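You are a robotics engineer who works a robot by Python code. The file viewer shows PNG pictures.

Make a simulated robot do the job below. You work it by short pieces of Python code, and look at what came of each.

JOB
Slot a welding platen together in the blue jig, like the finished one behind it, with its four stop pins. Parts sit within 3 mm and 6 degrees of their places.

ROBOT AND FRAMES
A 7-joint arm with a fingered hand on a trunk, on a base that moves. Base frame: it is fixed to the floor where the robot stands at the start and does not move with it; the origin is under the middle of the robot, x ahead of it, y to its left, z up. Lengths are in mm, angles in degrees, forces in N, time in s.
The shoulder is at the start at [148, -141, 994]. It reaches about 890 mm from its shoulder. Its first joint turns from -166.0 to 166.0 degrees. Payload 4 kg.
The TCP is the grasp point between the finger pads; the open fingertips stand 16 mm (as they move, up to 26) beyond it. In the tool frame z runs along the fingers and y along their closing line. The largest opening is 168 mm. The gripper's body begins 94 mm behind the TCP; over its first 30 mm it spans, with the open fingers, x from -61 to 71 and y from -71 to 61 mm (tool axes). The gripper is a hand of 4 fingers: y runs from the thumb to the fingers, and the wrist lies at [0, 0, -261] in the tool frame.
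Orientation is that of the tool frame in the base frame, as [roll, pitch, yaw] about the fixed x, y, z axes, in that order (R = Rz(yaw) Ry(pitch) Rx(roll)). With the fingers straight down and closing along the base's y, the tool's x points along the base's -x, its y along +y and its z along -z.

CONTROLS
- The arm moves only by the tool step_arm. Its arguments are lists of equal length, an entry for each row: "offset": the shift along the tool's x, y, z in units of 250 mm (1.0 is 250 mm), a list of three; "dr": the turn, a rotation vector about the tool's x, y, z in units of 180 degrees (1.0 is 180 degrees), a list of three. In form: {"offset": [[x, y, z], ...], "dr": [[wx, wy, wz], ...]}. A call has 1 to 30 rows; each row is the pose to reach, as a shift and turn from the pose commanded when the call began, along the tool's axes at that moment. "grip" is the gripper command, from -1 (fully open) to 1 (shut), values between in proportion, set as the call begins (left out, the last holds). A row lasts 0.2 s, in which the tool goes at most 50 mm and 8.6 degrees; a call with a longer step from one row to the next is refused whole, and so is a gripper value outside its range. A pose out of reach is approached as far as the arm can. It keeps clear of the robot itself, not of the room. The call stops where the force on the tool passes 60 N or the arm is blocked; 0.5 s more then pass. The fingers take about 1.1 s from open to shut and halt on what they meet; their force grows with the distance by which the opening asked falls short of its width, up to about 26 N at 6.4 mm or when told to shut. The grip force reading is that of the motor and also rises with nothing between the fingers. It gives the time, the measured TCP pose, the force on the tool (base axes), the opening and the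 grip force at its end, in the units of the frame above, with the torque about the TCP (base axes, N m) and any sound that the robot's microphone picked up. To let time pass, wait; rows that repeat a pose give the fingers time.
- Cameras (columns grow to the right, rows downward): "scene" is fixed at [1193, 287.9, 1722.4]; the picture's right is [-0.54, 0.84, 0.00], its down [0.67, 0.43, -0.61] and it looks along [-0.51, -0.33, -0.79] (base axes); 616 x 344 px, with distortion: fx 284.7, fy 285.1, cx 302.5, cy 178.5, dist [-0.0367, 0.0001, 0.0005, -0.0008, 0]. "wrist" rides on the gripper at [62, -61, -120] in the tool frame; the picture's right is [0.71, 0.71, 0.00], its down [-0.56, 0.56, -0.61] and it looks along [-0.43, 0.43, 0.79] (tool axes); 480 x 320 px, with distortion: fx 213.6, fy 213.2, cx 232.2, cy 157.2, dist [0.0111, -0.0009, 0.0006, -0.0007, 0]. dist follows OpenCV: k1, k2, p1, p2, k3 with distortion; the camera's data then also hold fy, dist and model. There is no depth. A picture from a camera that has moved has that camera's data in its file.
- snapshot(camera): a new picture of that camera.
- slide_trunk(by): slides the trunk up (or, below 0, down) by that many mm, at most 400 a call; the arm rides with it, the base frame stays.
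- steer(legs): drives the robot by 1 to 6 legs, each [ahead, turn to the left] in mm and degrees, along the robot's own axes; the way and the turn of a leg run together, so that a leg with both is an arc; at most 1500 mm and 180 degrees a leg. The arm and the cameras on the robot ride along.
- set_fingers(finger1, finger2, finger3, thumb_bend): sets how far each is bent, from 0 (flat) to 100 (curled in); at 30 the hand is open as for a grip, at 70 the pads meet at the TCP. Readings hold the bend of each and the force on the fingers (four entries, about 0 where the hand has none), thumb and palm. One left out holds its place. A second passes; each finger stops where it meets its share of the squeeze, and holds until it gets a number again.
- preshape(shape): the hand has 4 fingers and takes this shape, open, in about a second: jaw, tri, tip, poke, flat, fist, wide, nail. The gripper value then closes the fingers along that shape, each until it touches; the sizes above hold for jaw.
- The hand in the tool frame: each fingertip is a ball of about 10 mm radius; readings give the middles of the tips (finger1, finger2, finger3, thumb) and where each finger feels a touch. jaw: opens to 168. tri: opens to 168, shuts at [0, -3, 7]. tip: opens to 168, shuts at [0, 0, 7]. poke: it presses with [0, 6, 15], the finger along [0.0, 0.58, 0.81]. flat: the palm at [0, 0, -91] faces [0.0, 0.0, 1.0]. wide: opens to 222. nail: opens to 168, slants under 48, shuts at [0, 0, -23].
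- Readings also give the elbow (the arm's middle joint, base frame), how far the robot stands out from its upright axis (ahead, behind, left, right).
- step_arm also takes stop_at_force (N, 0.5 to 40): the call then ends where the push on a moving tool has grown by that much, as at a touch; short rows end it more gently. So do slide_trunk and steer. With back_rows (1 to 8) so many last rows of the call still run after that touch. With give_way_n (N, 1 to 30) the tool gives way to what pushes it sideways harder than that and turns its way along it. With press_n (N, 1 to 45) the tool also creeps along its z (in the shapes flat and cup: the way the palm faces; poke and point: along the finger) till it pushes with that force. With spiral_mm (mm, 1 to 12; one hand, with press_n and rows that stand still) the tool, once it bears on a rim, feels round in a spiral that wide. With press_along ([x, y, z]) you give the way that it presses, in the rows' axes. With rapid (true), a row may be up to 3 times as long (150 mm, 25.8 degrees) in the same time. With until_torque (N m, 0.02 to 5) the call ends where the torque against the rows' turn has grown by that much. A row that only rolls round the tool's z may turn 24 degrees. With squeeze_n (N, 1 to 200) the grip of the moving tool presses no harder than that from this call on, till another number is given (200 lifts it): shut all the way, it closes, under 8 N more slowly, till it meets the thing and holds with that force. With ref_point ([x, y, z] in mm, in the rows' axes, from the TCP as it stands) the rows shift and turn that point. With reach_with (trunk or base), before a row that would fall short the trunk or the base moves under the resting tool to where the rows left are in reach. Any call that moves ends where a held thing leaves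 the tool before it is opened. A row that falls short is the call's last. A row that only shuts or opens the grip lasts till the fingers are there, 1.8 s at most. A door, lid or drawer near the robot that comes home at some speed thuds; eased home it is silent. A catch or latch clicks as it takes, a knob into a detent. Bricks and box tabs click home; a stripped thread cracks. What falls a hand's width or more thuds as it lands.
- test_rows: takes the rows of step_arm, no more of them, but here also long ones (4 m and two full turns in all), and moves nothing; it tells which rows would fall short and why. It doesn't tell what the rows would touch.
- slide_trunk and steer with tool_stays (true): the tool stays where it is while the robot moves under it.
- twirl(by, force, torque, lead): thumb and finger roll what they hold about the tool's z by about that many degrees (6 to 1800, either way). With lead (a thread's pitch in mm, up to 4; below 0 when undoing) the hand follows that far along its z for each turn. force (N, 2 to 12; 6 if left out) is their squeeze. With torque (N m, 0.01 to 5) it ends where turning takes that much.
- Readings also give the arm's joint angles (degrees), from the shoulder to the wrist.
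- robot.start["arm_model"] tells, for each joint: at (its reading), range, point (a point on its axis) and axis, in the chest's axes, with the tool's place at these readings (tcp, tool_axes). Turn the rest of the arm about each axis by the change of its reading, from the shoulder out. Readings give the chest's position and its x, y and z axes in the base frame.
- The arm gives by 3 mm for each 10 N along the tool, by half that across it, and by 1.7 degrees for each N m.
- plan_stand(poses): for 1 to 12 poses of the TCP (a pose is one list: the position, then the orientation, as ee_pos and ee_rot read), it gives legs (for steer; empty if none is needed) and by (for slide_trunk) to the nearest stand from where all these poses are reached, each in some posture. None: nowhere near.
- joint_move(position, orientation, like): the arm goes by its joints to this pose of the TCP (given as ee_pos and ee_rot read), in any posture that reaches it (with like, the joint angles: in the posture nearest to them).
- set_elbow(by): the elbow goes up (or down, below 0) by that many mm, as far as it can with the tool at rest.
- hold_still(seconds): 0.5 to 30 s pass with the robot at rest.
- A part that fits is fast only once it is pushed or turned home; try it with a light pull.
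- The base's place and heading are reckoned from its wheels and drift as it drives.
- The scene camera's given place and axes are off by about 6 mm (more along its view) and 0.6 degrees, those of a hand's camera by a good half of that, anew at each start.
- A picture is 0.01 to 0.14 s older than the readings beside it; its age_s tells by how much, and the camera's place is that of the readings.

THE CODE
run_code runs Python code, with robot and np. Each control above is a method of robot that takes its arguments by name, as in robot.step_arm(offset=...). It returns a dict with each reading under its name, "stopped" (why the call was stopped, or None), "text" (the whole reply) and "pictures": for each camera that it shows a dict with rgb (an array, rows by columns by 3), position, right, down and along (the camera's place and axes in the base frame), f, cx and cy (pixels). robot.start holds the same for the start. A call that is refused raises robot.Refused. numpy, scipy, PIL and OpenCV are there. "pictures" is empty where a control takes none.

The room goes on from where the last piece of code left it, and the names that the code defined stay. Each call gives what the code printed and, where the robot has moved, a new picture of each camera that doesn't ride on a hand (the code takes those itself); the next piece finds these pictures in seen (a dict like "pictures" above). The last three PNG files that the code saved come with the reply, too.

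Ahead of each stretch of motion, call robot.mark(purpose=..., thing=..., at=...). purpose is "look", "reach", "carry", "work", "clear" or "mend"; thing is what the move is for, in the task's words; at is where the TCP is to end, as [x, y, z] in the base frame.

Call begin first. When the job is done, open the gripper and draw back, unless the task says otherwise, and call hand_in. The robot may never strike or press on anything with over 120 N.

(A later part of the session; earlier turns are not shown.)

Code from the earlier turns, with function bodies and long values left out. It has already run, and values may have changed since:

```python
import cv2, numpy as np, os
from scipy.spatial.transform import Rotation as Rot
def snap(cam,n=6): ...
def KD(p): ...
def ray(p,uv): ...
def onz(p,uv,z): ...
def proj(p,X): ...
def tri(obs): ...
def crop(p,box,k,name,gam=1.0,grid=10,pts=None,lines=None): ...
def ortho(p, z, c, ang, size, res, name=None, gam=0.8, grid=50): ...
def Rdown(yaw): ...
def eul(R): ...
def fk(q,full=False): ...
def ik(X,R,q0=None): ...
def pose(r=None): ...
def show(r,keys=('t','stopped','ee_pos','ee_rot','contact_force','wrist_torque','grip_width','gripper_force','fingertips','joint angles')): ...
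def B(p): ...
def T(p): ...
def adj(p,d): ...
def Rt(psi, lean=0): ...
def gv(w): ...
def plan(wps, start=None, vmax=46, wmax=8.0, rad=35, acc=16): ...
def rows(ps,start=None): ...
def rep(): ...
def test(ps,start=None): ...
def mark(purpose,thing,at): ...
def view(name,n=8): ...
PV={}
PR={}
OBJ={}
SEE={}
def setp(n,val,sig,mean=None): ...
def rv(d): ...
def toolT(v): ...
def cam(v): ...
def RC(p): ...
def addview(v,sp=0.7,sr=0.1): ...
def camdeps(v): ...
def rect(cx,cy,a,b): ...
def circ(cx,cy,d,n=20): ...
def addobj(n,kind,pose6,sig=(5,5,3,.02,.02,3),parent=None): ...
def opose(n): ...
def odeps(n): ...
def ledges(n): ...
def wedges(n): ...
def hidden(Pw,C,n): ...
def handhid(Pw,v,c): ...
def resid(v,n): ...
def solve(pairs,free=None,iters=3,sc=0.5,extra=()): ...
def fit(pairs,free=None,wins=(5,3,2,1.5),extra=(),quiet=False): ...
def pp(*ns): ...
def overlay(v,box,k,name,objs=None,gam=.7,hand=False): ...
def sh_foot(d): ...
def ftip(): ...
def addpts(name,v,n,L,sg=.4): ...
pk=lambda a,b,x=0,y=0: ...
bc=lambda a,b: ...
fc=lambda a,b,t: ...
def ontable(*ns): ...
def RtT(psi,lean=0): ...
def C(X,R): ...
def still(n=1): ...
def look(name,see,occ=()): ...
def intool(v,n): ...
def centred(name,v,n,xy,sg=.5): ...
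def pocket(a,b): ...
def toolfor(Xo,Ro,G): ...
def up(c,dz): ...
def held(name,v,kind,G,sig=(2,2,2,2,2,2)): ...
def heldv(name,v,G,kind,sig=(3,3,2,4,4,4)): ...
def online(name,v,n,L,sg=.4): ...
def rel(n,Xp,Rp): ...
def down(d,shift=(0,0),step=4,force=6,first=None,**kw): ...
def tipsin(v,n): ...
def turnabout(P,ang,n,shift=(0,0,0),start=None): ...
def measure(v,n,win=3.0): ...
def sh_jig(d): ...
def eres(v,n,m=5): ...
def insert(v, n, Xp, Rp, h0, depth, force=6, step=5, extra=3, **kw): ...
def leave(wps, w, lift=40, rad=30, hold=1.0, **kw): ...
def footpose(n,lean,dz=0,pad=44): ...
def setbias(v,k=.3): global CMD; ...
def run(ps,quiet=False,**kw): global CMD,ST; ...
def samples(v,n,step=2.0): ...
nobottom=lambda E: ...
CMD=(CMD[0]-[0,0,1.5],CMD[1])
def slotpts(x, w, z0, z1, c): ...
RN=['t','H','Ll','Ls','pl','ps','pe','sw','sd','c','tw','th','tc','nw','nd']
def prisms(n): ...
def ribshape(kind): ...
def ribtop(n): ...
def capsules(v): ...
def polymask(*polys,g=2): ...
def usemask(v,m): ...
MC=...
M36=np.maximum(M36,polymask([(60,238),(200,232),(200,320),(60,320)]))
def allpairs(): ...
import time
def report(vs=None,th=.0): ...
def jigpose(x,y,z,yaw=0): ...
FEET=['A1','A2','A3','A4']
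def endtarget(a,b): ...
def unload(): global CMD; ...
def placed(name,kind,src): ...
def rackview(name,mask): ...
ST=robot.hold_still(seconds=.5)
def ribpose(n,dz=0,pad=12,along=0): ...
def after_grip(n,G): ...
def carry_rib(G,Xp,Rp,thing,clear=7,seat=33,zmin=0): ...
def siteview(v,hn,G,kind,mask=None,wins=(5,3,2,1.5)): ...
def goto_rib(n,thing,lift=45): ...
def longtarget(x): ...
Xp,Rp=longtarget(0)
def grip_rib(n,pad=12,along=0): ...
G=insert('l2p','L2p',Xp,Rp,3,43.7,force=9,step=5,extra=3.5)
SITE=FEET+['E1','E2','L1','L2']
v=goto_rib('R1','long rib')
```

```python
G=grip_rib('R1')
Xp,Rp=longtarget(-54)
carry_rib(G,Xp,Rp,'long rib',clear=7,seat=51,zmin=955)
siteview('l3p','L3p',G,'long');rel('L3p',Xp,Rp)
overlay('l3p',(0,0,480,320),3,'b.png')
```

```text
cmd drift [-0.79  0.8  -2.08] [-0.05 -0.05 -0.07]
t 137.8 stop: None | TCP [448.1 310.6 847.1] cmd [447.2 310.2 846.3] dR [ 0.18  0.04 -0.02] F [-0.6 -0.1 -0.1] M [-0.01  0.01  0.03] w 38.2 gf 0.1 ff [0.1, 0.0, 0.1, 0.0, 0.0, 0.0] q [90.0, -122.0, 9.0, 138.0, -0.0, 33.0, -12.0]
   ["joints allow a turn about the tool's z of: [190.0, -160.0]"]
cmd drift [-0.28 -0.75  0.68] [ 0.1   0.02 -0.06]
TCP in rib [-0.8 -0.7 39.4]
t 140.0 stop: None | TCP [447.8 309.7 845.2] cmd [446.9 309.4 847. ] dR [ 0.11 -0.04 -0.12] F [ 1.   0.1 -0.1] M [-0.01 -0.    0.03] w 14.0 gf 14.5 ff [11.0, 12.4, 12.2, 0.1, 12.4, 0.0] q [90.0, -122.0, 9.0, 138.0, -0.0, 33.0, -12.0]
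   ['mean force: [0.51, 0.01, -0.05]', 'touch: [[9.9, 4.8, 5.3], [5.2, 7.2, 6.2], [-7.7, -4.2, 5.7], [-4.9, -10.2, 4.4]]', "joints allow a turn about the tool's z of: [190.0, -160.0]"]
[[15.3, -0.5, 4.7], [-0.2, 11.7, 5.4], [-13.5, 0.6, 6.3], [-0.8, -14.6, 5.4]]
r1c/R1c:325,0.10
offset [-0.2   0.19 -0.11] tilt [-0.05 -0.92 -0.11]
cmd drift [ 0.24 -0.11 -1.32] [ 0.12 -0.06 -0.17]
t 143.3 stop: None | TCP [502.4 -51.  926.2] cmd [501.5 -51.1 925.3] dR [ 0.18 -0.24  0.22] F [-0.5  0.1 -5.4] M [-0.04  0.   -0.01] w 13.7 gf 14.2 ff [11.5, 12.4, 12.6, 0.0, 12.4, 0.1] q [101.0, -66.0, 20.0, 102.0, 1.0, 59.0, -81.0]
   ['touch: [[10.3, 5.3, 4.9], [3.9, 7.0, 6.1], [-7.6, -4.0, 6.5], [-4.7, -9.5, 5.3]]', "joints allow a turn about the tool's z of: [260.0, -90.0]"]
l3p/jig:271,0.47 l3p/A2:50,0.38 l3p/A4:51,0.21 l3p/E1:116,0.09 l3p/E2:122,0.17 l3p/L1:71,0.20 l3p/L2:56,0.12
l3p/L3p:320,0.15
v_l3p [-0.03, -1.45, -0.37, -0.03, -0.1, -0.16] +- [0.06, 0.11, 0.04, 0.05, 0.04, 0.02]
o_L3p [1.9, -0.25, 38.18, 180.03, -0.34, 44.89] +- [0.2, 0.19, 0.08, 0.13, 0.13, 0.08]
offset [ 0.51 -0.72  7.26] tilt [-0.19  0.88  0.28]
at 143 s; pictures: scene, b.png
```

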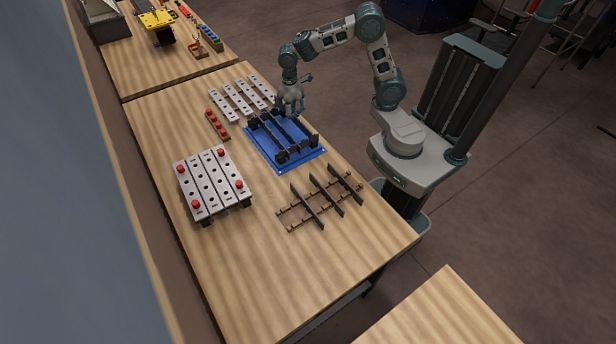

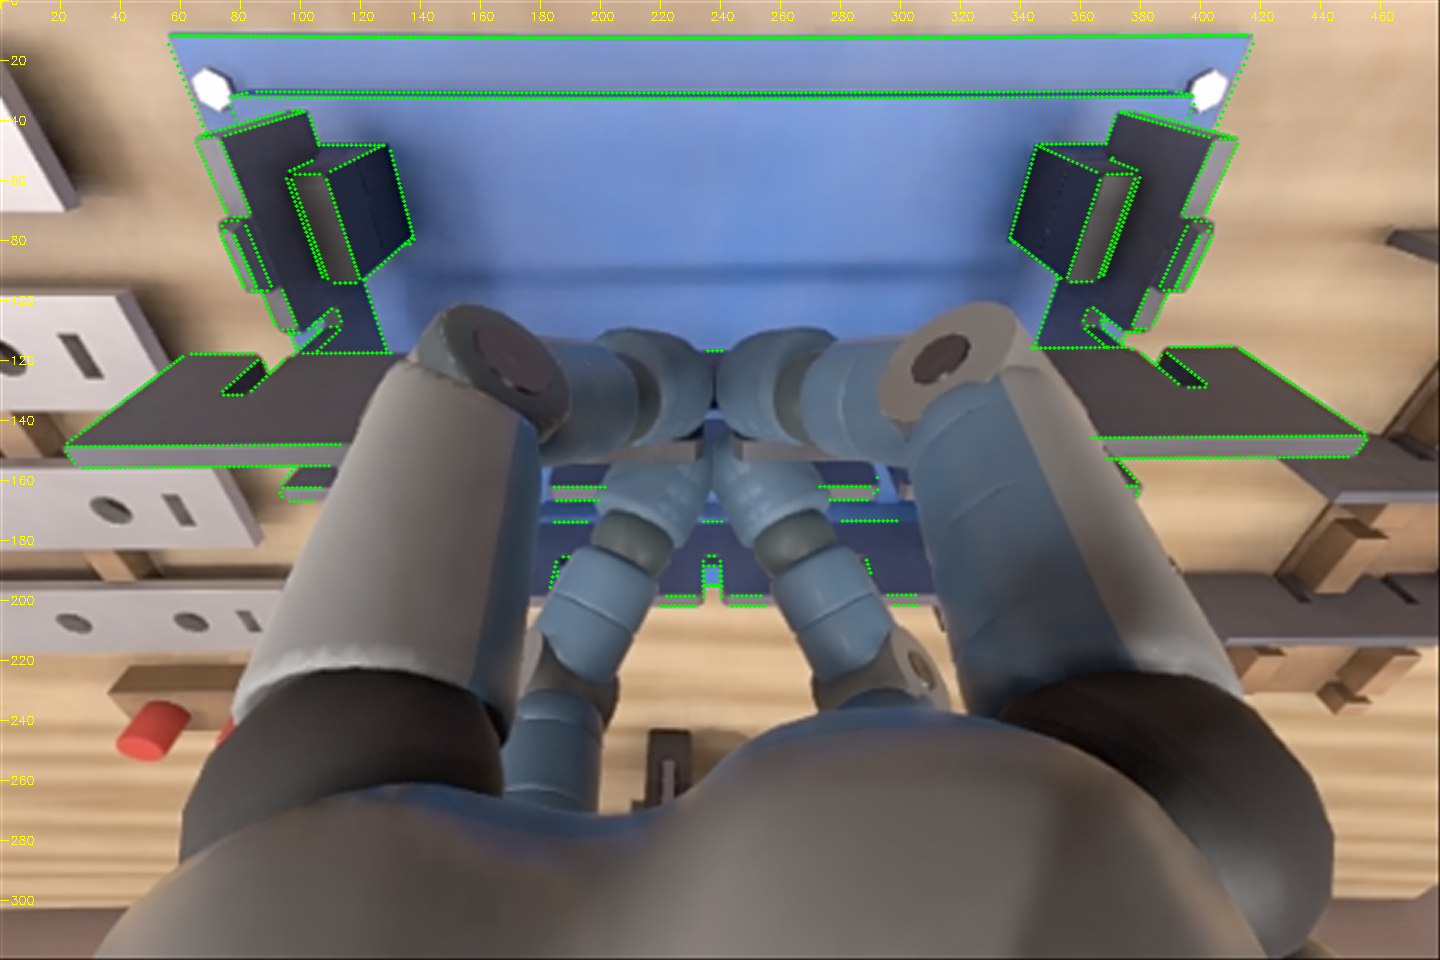

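```python
G=insert('l3p','L3p',Xp,Rp,3,43.7,force=9,step=5,extra=3.5)
siteview('l3s','L3s',G,'long');rel('L3s',Xp,Rp)
overlay('l3s',(0,0,480,320),3,'a.png')
placed('L3','long','L3s')
t0=time.time()
fit(allpairs(),wins=(2,1.5),extra=['tips','tab','c1','dep','seat'],quiet=True);print(time.time()-t0)
pp('he','o_jig','d_jig','d_foot',*['o_'+n for n in SITE]);print(dict(zip(RN,np.round(PV['d_rib'],1).tolist())));rel('L3s',*longtarget(-54));report(['e1p','e2s','l1s','l2s','l3p','l3s'])
```

```text
cmd drift [ 0.81 -0.9   0.25] [ 0.12 -0.32  0.01]
t 146.5 stop: stopped in row 12: the force on the tool changed by as much as was asked; the commanded pose now lies on the row's line, as far along as the tool got | TCP [501.3 -50.2 875.2] cmd [501.3 -50.2 875.2] dR [ 0.1   0.16 -0.1 ] F [-0.1  0.4 -1.6] M [-0.01 -0.03  0.01] w 13.3 gf 13.8 ff [12.8, 13.7, 15.3, 0.0, 15.0, 0.0] q [102.0, -66.0, 25.0, 106.0, 0.0, 49.0, -80.0]
   ['touch: [[9.7, 5.8, 5.3], [3.0, 7.9, 5.6], [-8.4, -4.9, 6.2], [-4.9, -9.6, 5.3]]', "joints allow a turn about the tool's z of: [260.0, -90.0]", "stopped in row 12: the force on the tool changed by as much as was asked; the commanded pose now lies on the row's line, as far along as the tool got"]
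seat expected at TCP z 874.6
l3s/jig:726,0.68 l3s/A2:73,0.54 l3s/A4:71,0.72 l3s/E1:240,0.16 l3s/E2:215,0.18 l3s/L1:56,0.16 l3s/L2:116,0.26
l3s/L3s:245,0.12
v_l3s [0.07, -0.9, -0.02, -0.04, -0.13, -0.08] +- [0.02, 0.06, 0.02, 0.03, 0.03, 0.02]
o_L3s [1.9, -0.19, 38.13, -179.9, -0.29, 44.78] +- [0.37, 0.36, 0.09, 0.17, 0.22, 0.15]
offset [-1.900e-01  3.000e-02 -4.327e+01] tilt [-0.06  0.31 -0.04]
L3 [-5.444e+01 -4.700e-01  1.617e+01  3.200e-01  4.000e-02  8.981e+01]
47.20801258087158
he [-3.72, -3.09, -2.9, -0.14, 0.2, 0.08] +- [0.16, 0.16, 0.17, 0.02, 0.03, 0.03]
o_jig [554.02, -49.24, 820.97, -0.02, 0.01, 0.07] +- [0.17, 0.16, 0.15, 0.02, 0.02, 0.03]
d_jig [161.94, 239.87, 31.43, 13.88, 219.56, 299.34, 248.94, 339.55, 3.21] +- [0.11, 0.14, 0.05, 0.06, 0.14, 0.17, 0.16, 0.19, 0.1]
d_foot [29.82, 53.3, 6.98, 20.01, 2.03, 1.48] +- [0.03, 0.09, 0.05, 0.1, 0.05, 0.07]
o_A1 [80.91, -119.91, -11.83, 0.04, -0.01, -0.86] +- [0.14, 0.13, 0.17, 0.09, 0.09, 0.19]
o_A2 [-81.24, 120.12, -11.26, -0.01, 0.0, 0.21] +- [0.11, 0.13, 0.12, 0.09, 0.09, 0.23]
o_A3 [80.77, 119.46, -11.48, 0.04, -0.01, 0.52] +- [0.13, 0.15, 0.13, 0.09, 0.09, 0.26]
o_A4 [-81.51, -120.73, -11.62, 0.05, 0.01, 0.49] +- [0.11, 0.13, 0.14, 0.09, 0.08, 0.23]
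o_E1 [-0.25, -120.31, 16.36, -0.36, 0.02, 0.32] +- [0.09, 0.11, 0.15, 0.08, 0.06, 0.05]
o_E2 [0.11, 120.19, 16.64, 0.24, 0.02, -0.05] +- [0.09, 0.12, 0.16, 0.08, 0.06, 0.06]
o_L1 [54.55, 0.63, 16.31, -0.68, -0.1, 89.9] +- [0.17, 0.09, 0.16, 0.2, 0.06, 0.05]
o_L2 [0.56, -0.01, 16.45, -0.63, -0.1, 89.94] +- [0.18, 0.1, 0.17, 0.23, 0.07, 0.06]
{'t': 5.9, 'H': 43.8, 'Ll': 289.2, 'Ls': 215.7, 'pl': 59.9, 'ps': 54.0, 'pe': 120.0, 'sw': 7.0, 'sd': 22.1, 'c': 1.8, 'tw': 17.9, 'th': 7.6, 'tc': 1.3, 'nw': 31.7, 'nd': 6.1}
offset [ -0.35   0.13 -43.55] tilt [-0.13  0.35 -0.07]
e1p [0.5, -0.5, 0.5, -0.1, 0.1, 0.0] jig:218,0.20 E1p:160,0.08 A1:47,0.23 A4:46,0.09
e2s [0.4, -0.7, 0.2, -0.0, -0.1, 0.0] jig:365,0.10 E2s:128,0.12 A2:33,0.22 A3:39,0.10 E1:9,0.12
l1s [-0.2, -0.7, 0.7, 0.0, -0.1, -0.1] jig:49,0.12 L1s:246,0.11 A1:3,1.00 E1:306,0.11 E2:281,0.12
l2s [0.1, 0.2, 0.4, -0.1, 0.0, -0.1] jig:48,0.15 L2s:238,0.13 A2:48,0.17 A4:44,0.12 E1:270,0.14 E2:239,0.14 L1:115,0.11
l3p [-0.0, -0.8, -0.0, -0.0, -0.1, -0.1] jig:273,0.51 L3p:319,0.14 A2:50,0.11 A4:51,0.14 E1:118,0.10 E2:122,0.13 L1:70,0.13 L2:57,0.10
l3s [0.1, -0.2, 0.3, -0.1, -0.0, -0.0] jig:725,0.38 L3s:245,0.11 A2:75,0.18 A4:71,0.35 E1:241,0.17 E2:217,0.13 L1:56,0.13 L2:115,0.13
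at 147 s; pictures: scene, a.png
```

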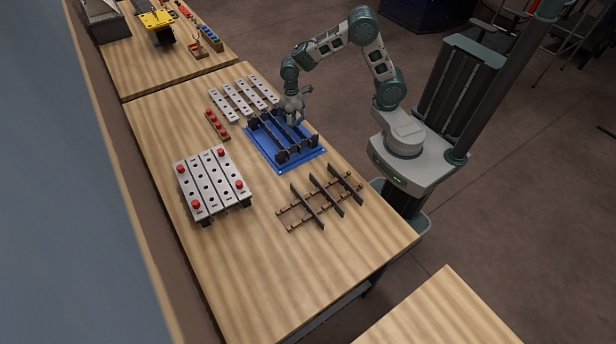

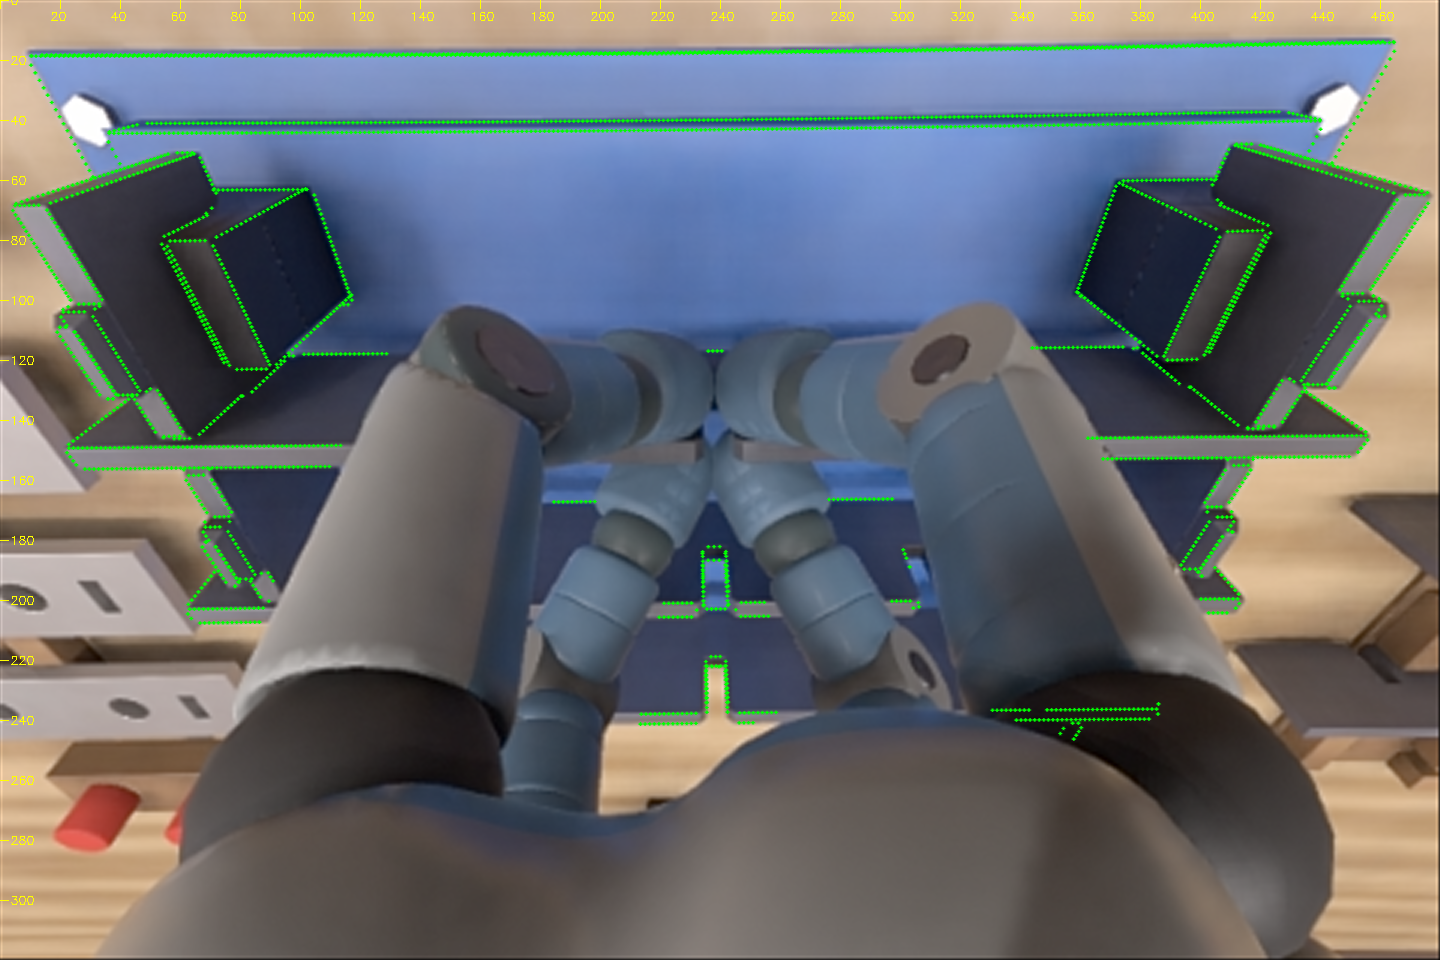

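```python
placed('L3','long','L3s');SITE=FEET+['E1','E2','L1','L2','L3']
MC=np.maximum(MC,polymask([(325,232),(420,232),(450,320),(325,320)]));M36=np.maximum(M36,polymask([(325,232),(430,232),(450,320),(325,320)]))
setbias('l3s');unload()
v=goto_rib('R2','cross rib');overlay(v,(0,0,480,320),3,'a.png')
G=grip_rib('R2',pad=8.5)
def crosstarget(y):
    H=PV['d_rib'][1];P=[]
    for e in('L3','L2','L1'):X,R=opose(e);P.append(X+R@[y,0,H])
    d=P[2]-P[0];Xj,Rj=opose('jig');return np.mean(P,0),Rot.from_euler('z',(np.arctan2(d[1],d[0])+np.radians(PV['o_jig'][5]))/2).as_matrix()
Xp,Rp=crosstarget(-60)
carry_rib(G,Xp,Rp,'cross rib',clear=7,seat=35,zmin=958)
siteview('c1p','C1p',G,'cross');rel('C1p',Xp,Rp)
overlay('c1p',(0,0,480,320),3,'b.png')
```

```text
L3 [-5.441e+01 -1.000e-02  1.675e+01  3.500e-01  1.100e-01  8.985e+01]
cmd drift [-0.14 -0.47  0.11] [-0.05  0.14 -0.09]
t 150.9 stop: None | TCP [490.4 308.7 877.4] cmd [492.3 310.7 880.4] dR [ 0.18  0.03 -0.11] F [ 0.7 -0.3  0.2] M [ 0.02 -0.02  0.  ] w 36.9 gf 0.0 ff [0.0, 0.0, 0.1, 0.0, 0.0, 0.1] q [82.0, -111.0, 6.0, 133.0, -0.0, 40.0, -15.0]
   ["joints allow a turn about the tool's z of: [190.0, -160.0]"]
r2h/R2:44,0.05 r2h/R4:111,0.14 r2h/R6:34,0.13
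v_r2h [0.37, 0.76, 0.71, 0.02, 0.07, 0.11] +- [0.37, 0.22, 0.36, 0.08, 0.07, 0.07]
o_R2 [491.03, 310.56, 807.49, -0.02, -0.0, 90.04] +- [0.27, 0.25, 0.2, 0.18, 0.1, 0.27]
in tool [ 0.8  0.7 69.3]
cmd drift [-1.25 -1.48 -3.63] [0.17 0.04 0.03]
t 151.7 stop: None | TCP [492.1 311.8 851.2] cmd [492.  310.6 849.8] dR [-0.16  0.17  0.18] F [ 0.1 -0.5  0. ] M [ 0.03 -0.01 -0.04] w 36.9 gf 0.1 ff [0.1, 0.1, 0.0, 0.1, 0.0, 0.0] q [80.0, -110.0, 11.0, 134.0, 0.0, 35.0, -14.0]
   ["joints allow a turn about the tool's z of: [190.0, -160.0]"]
cmd drift [-0.41  1.    1.22] [-0.06  0.21  0.2 ]
TCP in rib [ 1.  -0.6 43.5]
t 153.9 stop: None | TCP [492.4 311.8 849.3] cmd [491.6 311.6 851. ] dR [-0.16  0.17  0.18] F [-0.6 -0.7 -0.2] M [-0.01  0.04 -0.02] w 11.8 gf 9.9 ff [9.1, 8.7, 8.5, 0.1, 9.9, 0.1] q [80.0, -110.0, 11.0, 134.0, 0.0, 35.0, -14.0]
   ['mean force: [-0.46, 0.0, -0.02]', 'touch: [[6.8, 4.0, 5.8], [5.4, 10.4, 5.0], [-11.1, -4.5, 4.9], [-3.5, -6.7, 5.7]]', "joints allow a turn about the tool's z of: [190.0, -160.0]"]
[[12.2, 0.3, 6.1], [-0.5, 15.7, 5.5], [-16.6, 0.0, 5.7], [-0.9, -11.6, 6.5]]
r2c/R2c:120,0.07
offset [0.29 0.51 0.11] tilt [0.04 2.42 0.08]
cmd drift [ 0.89  0.35 -0.75] [-0.15  0.26  0.13]
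t 157.8 stop: None | TCP [ 556.3 -109.   933.2] cmd [ 554.8 -108.4  930.9] dR [ 0.12 -0.11  0.04] F [ 0.1 -0.5 -3.9] M [ 0.02 -0.01  0.02] w 11.9 gf 13.8 ff [13.1, 13.0, 13.0, 0.0, 14.0, 0.1] q [93.0, -54.0, 29.0, 87.0, 3.0, 63.0, 4.0]
   ['touch: [[6.8, 4.5, 6.2], [5.6, 10.5, 4.7], [-11.3, -5.2, 4.5], [-3.8, -6.6, 5.6]]', "joints allow a turn about the tool's z of: [170.0, -170.0]"]
c1p/jig:350,0.24 c1p/E1:14,0.07 c1p/L1:226,0.28 c1p/L2:125,0.31 c1p/L3:218,0.23
c1p/C1p:119,0.07
v_c1p [-0.92, -1.21, 0.45, -0.0, -0.01, -0.09] +- [0.06, 0.07, 0.09, 0.06, 0.04, 0.03]
o_C1p [0.03, -0.05, 42.45, -178.91, 0.39, 44.84] +- [0.22, 0.21, 0.12, 0.17, 0.27, 0.17]
offset [ 1.68 -2.4   9.42] tilt [-0.82 -0.5  -0.05]
at 158 s; pictures: scene, a.png, b.png
```

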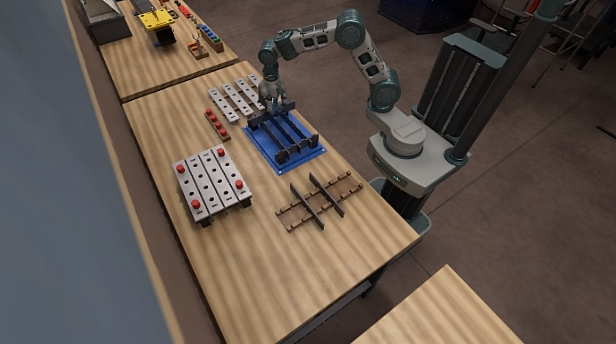

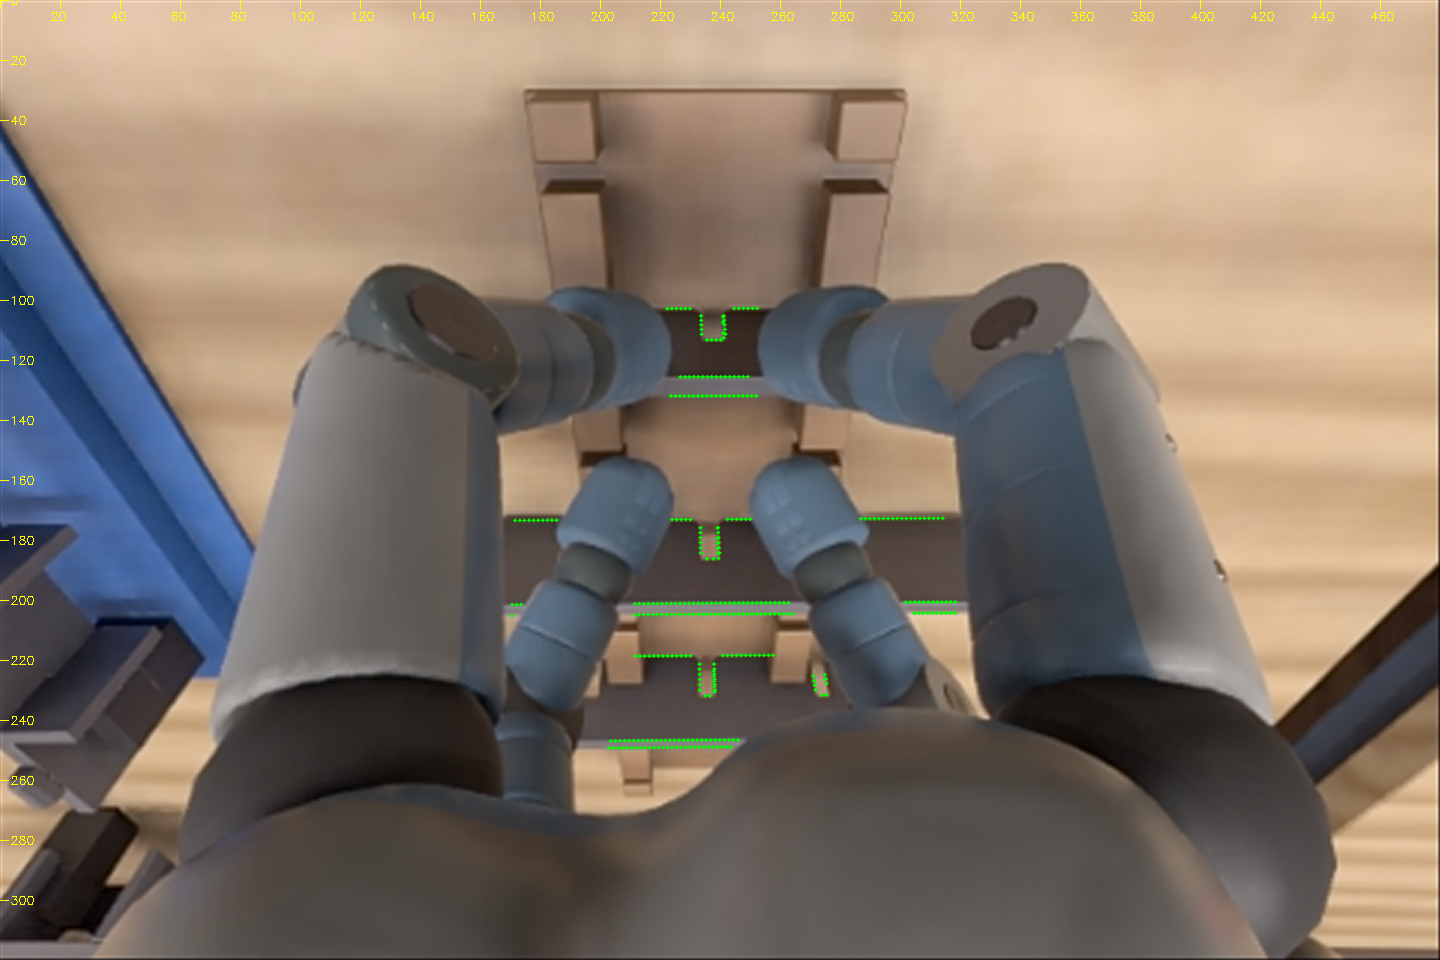

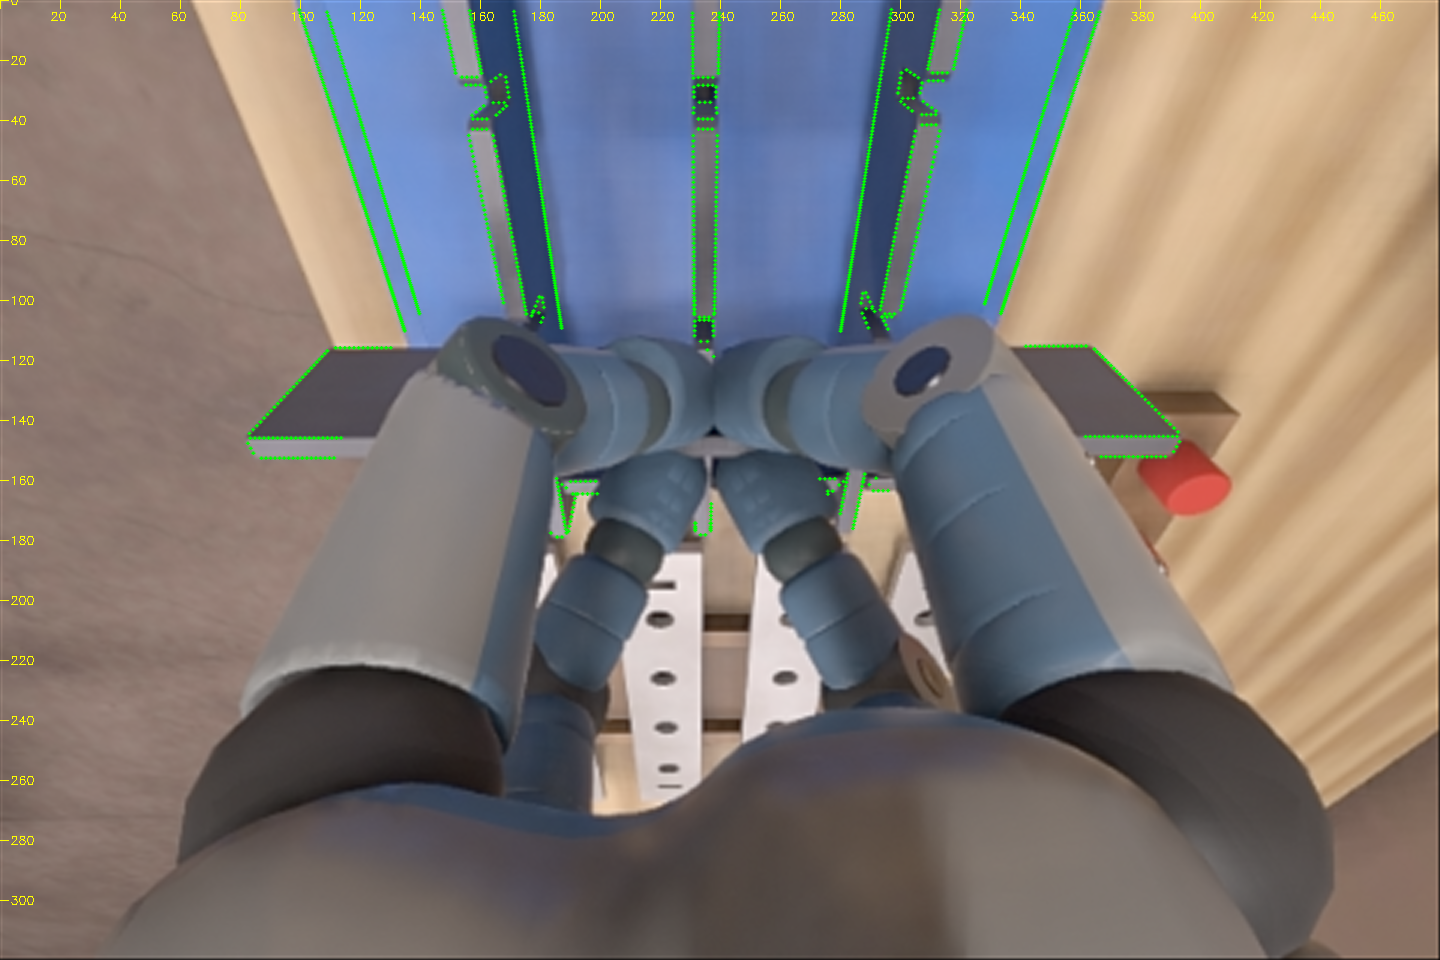

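```python
LL=['L1','L2','L3']
def refit_site(v,objs,others):
    prs=[(v,n) for n in['jig']+SITE]+[(w,n) for w in others for n in objs if n in SEE[w]]
    fit(prs,free=['v_'+v]+['o_'+n for n in objs],wins=(2,1.5),quiet=True);pp(*['o_'+n for n in objs]);report([v])
refit_site('c1p',LL,['l3s','l3p','l2s'])
Xp,Rp=crosstarget(-60);rel('C1p',Xp,Rp)
G=insert('c1p','C1p',Xp,Rp,3,29.3,force=5,step=5,extra=0)
siteview('c1s','C1s',G,'cross');rel('C1s',Xp,Rp)
overlay('c1s',(0,0,480,320),3,'a.png')
```

```text
o_L1 [54.36, 0.62, 16.31, -0.37, -0.13, 89.93] +- [0.11, 0.06, 0.09, 0.14, 0.05, 0.05]
o_L2 [0.52, 0.03, 16.44, -0.57, -0.09, 89.92] +- [0.14, 0.07, 0.08, 0.2, 0.05, 0.04]
o_L3 [-54.02, -0.42, 16.25, -0.06, 0.04, 89.87] +- [0.21, 0.24, 0.59, 0.2, 0.2, 0.09]
c1p [-0.8, -1.4, 0.2, -0.0, 0.0, -0.0] jig:351,0.20 C1p:119,0.07 E1:15,0.07 L1:228,0.17 L2:125,0.24 L3:218,0.14
offset [ 1.77 -2.42  9.34] tilt [-0.83 -0.49 -0.1 ]
cmd drift [ 0.91 -1.81  1.91] [ 0.11 -0.14 -0.04]
t 160.3 stop: None | TCP [ 555.3 -106.8  894. ] cmd [ 554.3 -108.4  894.2] dR [-0.25  0.07 -0.07] F [ 0.   0.2 -3.8] M [-0.01 -0.03  0.  ] w 11.9 gf 14.0 ff [13.9, 13.4, 14.1, 0.0, 13.9, 0.1] q [93.0, -54.0, 32.0, 90.0, 3.0, 57.0, 5.0]
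   ['touch: [[6.4, 4.2, 5.7], [4.8, 9.9, 4.6], [-10.7, -5.5, 5.0], [-3.6, -7.0, 6.3]]', "joints allow a turn about the tool's z of: [170.0, -170.0]"]
seat expected at TCP z 894.2
c1s/jig:399,0.21 c1s/E1:51,0.19 c1s/L1:210,0.17 c1s/L2:164,0.21 c1s/L3:197,0.18
c1s/C1s:119,0.07
v_c1s [0.02, -0.81, 0.9, -0.05, -0.01, 0.01] +- [0.03, 0.03, 0.06, 0.05, 0.03, 0.02]
o_C1s [-0.34, 0.23, 42.49, -179.63, 0.7, 44.6] +- [0.21, 0.2, 0.11, 0.17, 0.27, 0.17]
offset [-2.000e-02 -2.900e-01 -2.918e+01] tilt [-1.09 -0.07  0.25]
at 160 s; pictures: scene, a.png
```

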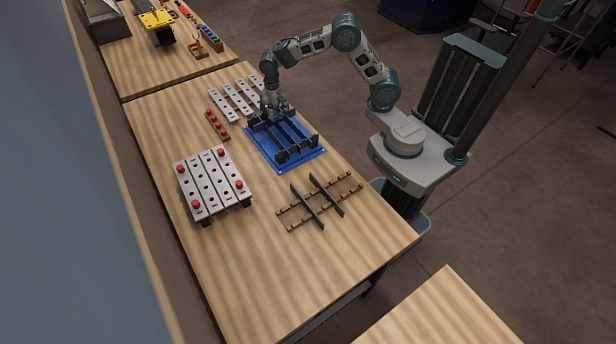

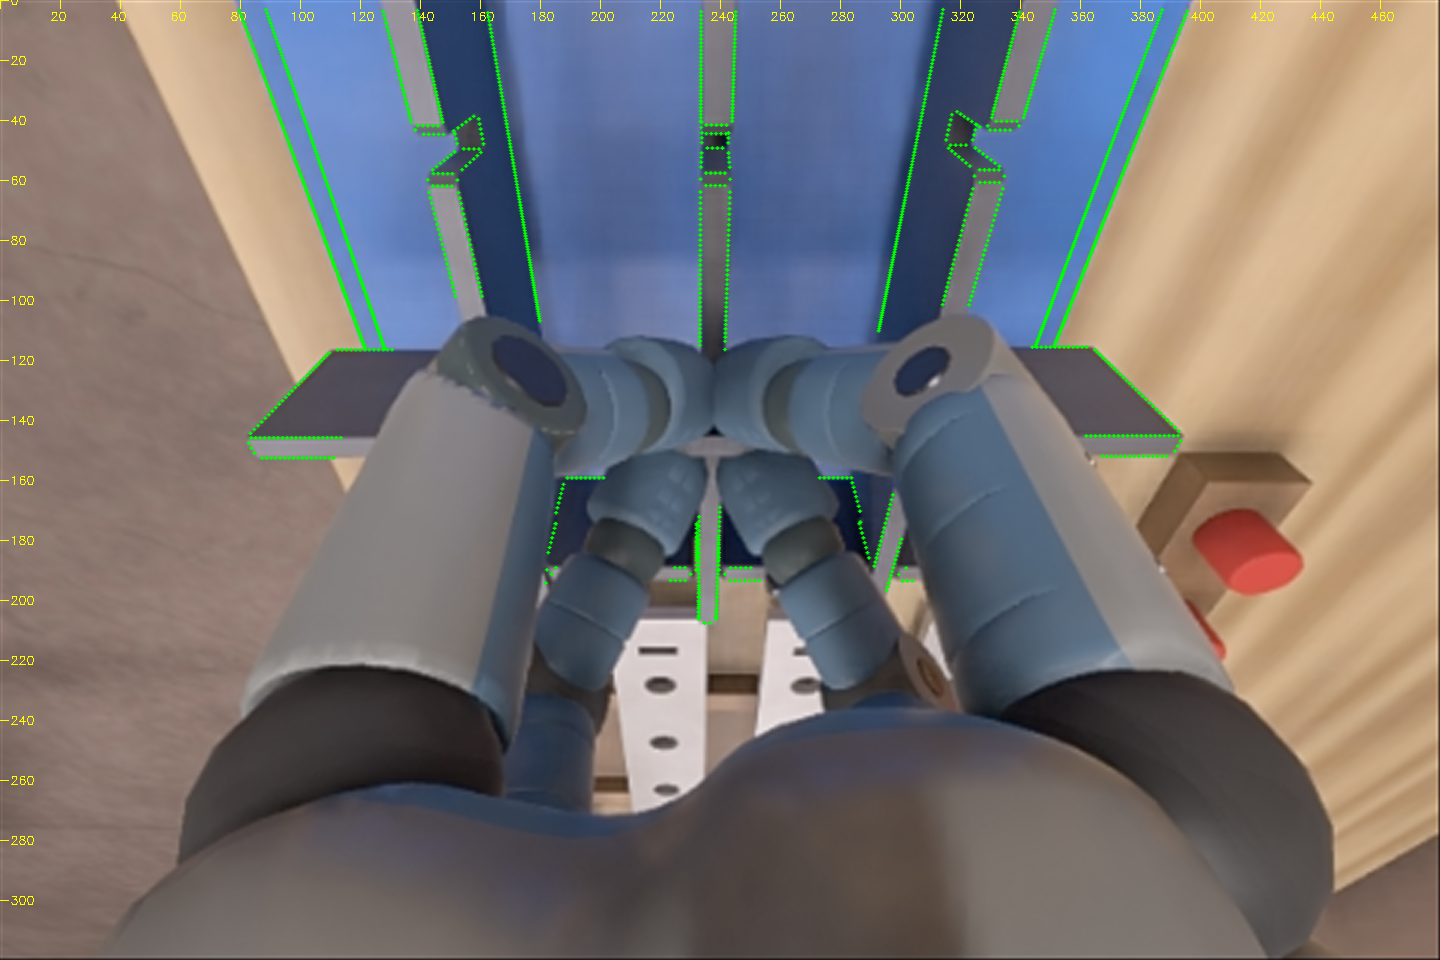

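```python
def let_slide(name,src,y,vname):
    mark('clear','cross rib',CMD[0])
    run(still(),grip=gv(22));print(ST['fingertips'])
    placed(name,'cross',src);PV['o_'+name][2:5]=[16.4,0,0];PV['o_'+name][1]=y;setp('o_'+name,PV['o_'+name],(.5,.5,4,.7,1,.3))
    look(vname,['jig',name]+SITE);usemask(vname,np.maximum(MC,M36))
    fit([(vname,n) for n in['jig']+SITE],free=['v_'+vname],wins=(3,2,1.5),quiet=True);fit([(vname,name)],free=['o_'+name],wins=(4,3,2,1.5));pp('o_'+name)
    overlay(vname,(0,0,480,320),3,'a.png')
let_slide('C1','C1s',-60,'c1r')
```

```text
t 161.9 stop: None | TCP [ 554.2 -106.5  894.2] cmd [ 554.3 -108.4  894.2] dR [-0.25  0.07 -0.07] F [ 0.2  0.2 -0.2] M [-0.03 -0.01 -0.02] w 21.8 gf 0.0 ff [0.1, 0.0, 0.0, 0.1, 0.0, 0.0] q [93.0, -54.0, 32.0, 90.0, 3.0, 57.0, 5.0]
   ['mean force: [-0.02, -0.15, -1.33]', "joints allow a turn about the tool's z of: [170.0, -170.0]"]
[[19.9, 0.0, 7.2], [0.0, 20.3, 6.4], [-20.1, 0.0, 6.1], [-0.3, -20.8, 7.0]]
C1 [ -0.08 -60.25  30.87  -1.08  -0.07   0.49]
c1r/C1:8,0.02
o_C1 [-0.09, -60.0, 16.43, 0.0, -0.13, 0.46] +- [0.22, 0.49, 1.01, 0.7, 0.86, 0.29]
at 162 s; pictures: scene, a.png
```

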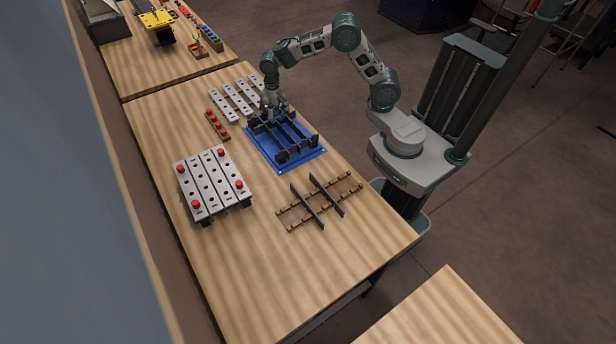

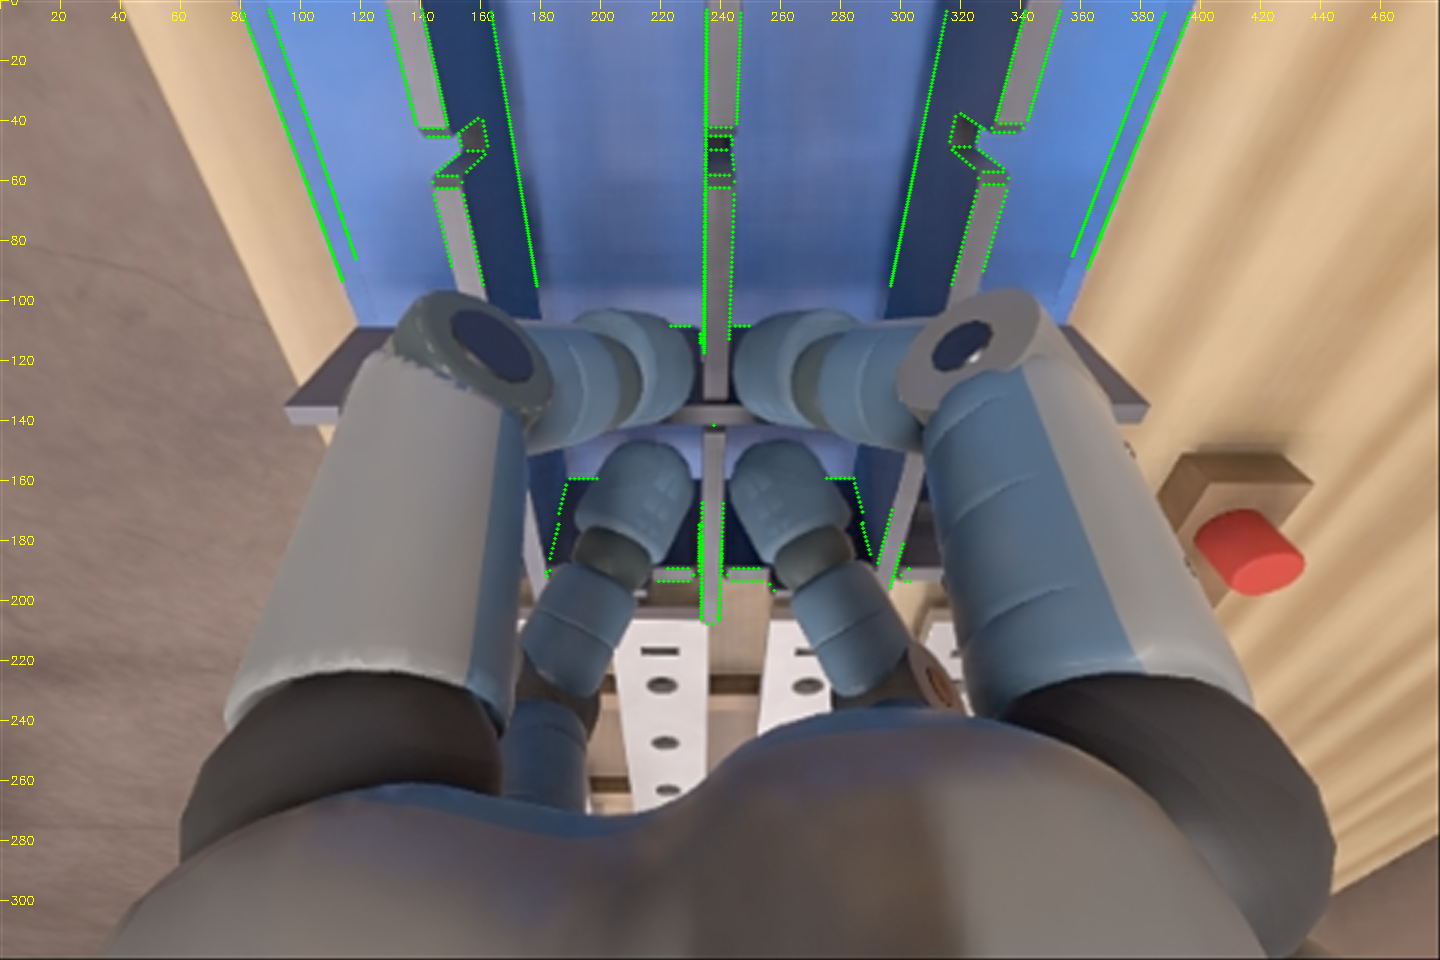

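```python
import inspect
SITE+=['C1']; LAST='cross rib'; setbias('c1r')
print(OBJ['R4']['kind'],OBJ['R6']['kind'], PV['o_R4'],PV['o_R6'])
v=goto_rib('R4','cross rib')
overlay(v,(0,0,480,320),3,'a.png')
```

```text
cmd drift [-0.69  0.85  0.09] [-0.37  0.12 -0.06]
cross cross [ 5.81331174e+02  3.10722330e+02  8.07410038e+02 -9.21002929e-02
 -2.89510718e-02  9.00693635e+01] [ 6.71336508e+02  3.10741651e+02  8.07279511e+02 -1.15217403e-01
 -7.00038799e-02  9.00834070e+01]
t 166.4 stop: None | TCP [581.7 311.9 876.7] cmd [582.3 310.7 880.2] dR [0.03 0.37 0.19] F [-0.3  0.1  0.2] M [ 0.01 -0.01  0.  ] w 35.5 gf 0.0 ff [0.0, 0.0, 0.0, 0.0, 0.0, 0.0] q [78.0, -100.0, 19.0, 114.0, -1.0, 46.0, -22.0]
   ["joints allow a turn about the tool's z of: [190.0, -150.0]"]
r4h/R4:43,0.17 r4h/R6:116,0.12
v_r4h [0.03, -0.44, 0.37, -0.0, 0.05, -0.0] +- [0.43, 0.22, 0.39, 0.09, 0.09, 0.08]
o_R4 [581.47, 310.74, 807.48, -0.27, 0.0, 90.04] +- [0.29, 0.28, 0.2, 0.18, 0.1, 0.27]
in tool [-0.5 -0.4 69.8]
at 166 s; pictures: scene, a.png
```

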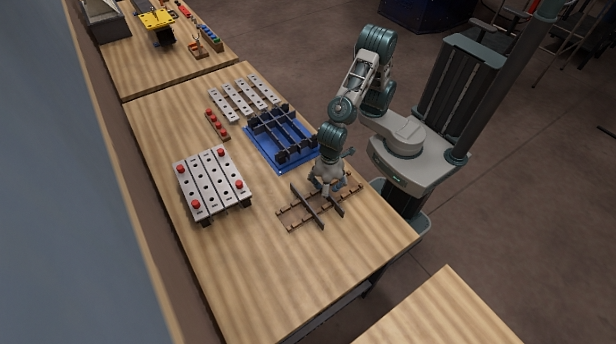

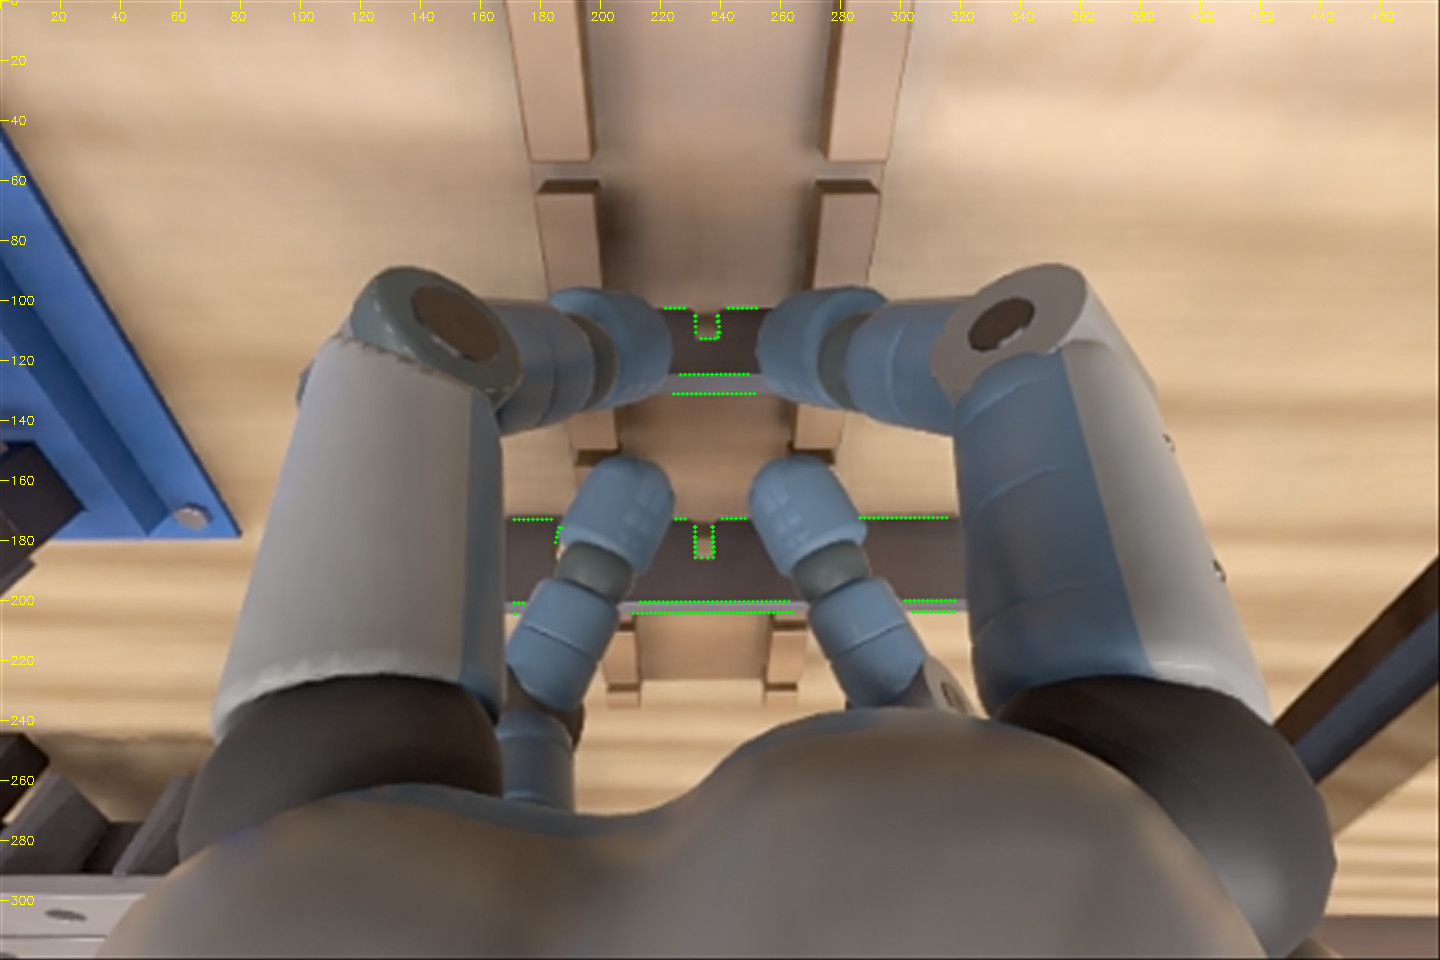

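```python
G=grip_rib('R4',pad=8.5); Xp,Rp=crosstarget(0); print(Xp)
carry_rib(G,Xp,Rp,'cross rib',clear=7,seat=35,zmin=958); siteview('c2p','C2p',G,'cross'); rel('C2p',Xp,Rp)
overlay('c2p',(0,0,480,320),3,'a.png')
```

```text
cmd drift [-0.47  0.34 -2.91] [0.04 0.4  0.14]
t 167.2 stop: None | TCP [581.9 313.3 850.1] cmd [582.3 310.7 849.8] dR [0.1  0.21 0.26] F [ 0.4  0.1 -0.5] M [0.04 0.04 0.  ] w 35.5 gf 0.2 ff [0.0, 0.1, 0.0, 0.0, 0.0, 0.1] q [78.0, -101.0, 23.0, 116.0, 0.0, 41.0, -21.0]
   ["joints allow a turn about the tool's z of: [190.0, -150.0]"]
cmd drift [0.26 1.8  1.7 ] [0.08 0.37 0.22]
TCP in rib [ 1.8 -1.3 44. ]
t 168.9 stop: None | TCP [580.9 312.6 850.4] cmd [582.5 312.5 851.5] dR [0.03 0.28 0.16] F [-1.   0.  -0.8] M [-0.03  0.03 -0.07] w 9.3 gf 13.9 ff [12.1, 13.3, 12.1, 0.1, 15.2, 0.1] q [78.0, -101.0, 23.0, 116.0, 0.0, 41.0, -21.0]
   ['mean force: [-0.51, 0.05, 0.19]', 'touch: [[6.2, 4.1, 5.8], [5.9, 10.6, 5.7], [-10.9, -5.0, 6.0], [-4.1, -6.7, 6.6]]', "joints allow a turn about the tool's z of: [190.0, -150.0]"]
[[12.1, 0.7, 6.3], [-0.5, 14.4, 6.1], [-15.3, 0.4, 6.5], [0.2, -11.9, 5.7]]
r4c/R4c:118,0.10
offset [-0.38  0.15 -0.05] tilt [0.11 2.19 0.08]
cmd drift [-0.75 -0.5  -0.65] [0.04 0.25 0.19]
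[554.05841687 -49.19545622 881.07616044]
t 172.8 stop: None | TCP [557.3 -48.7 932.1] cmd [555.3 -48.4 931.5] dR [0.09 0.08 0.09] F [ 0.7  0.2 -3.6] M [-0.01 -0.03  0.  ] w 9.3 gf 14.0 ff [13.1, 13.7, 13.7, 0.0, 15.4, 0.0] q [94.0, -63.0, 23.0, 97.0, 3.0, 59.0, 12.0]
   ['touch: [[6.8, 4.6, 6.5], [3.6, 10.2, 5.6], [-10.8, -5.3, 5.4], [-3.8, -7.5, 6.2]]', "joints allow a turn about the tool's z of: [160.0, -180.0]"]
c2p/jig:231,0.21 c2p/A1:16,0.25 c2p/A4:1,0.91 c2p/E1:42,0.10 c2p/L1:187,0.20 c2p/L2:159,0.25 c2p/L3:195,0.17 c2p/C1:35,0.14
c2p/C2p:119,0.09
v_c2p [0.48, -1.97, -0.5, -0.05, -0.07, -0.02] +- [0.06, 0.06, 0.08, 0.04, 0.04, 0.02]
o_C2p [-0.68, -0.76, 43.39, -179.08, -0.0, 44.48] +- [0.17, 0.16, 0.12, 0.17, 0.22, 0.13]
offset [ 1.61 -2.95  7.3 ] tilt [-1.05 -0.15  0.4 ]
at 173 s; pictures: scene, a.png
```

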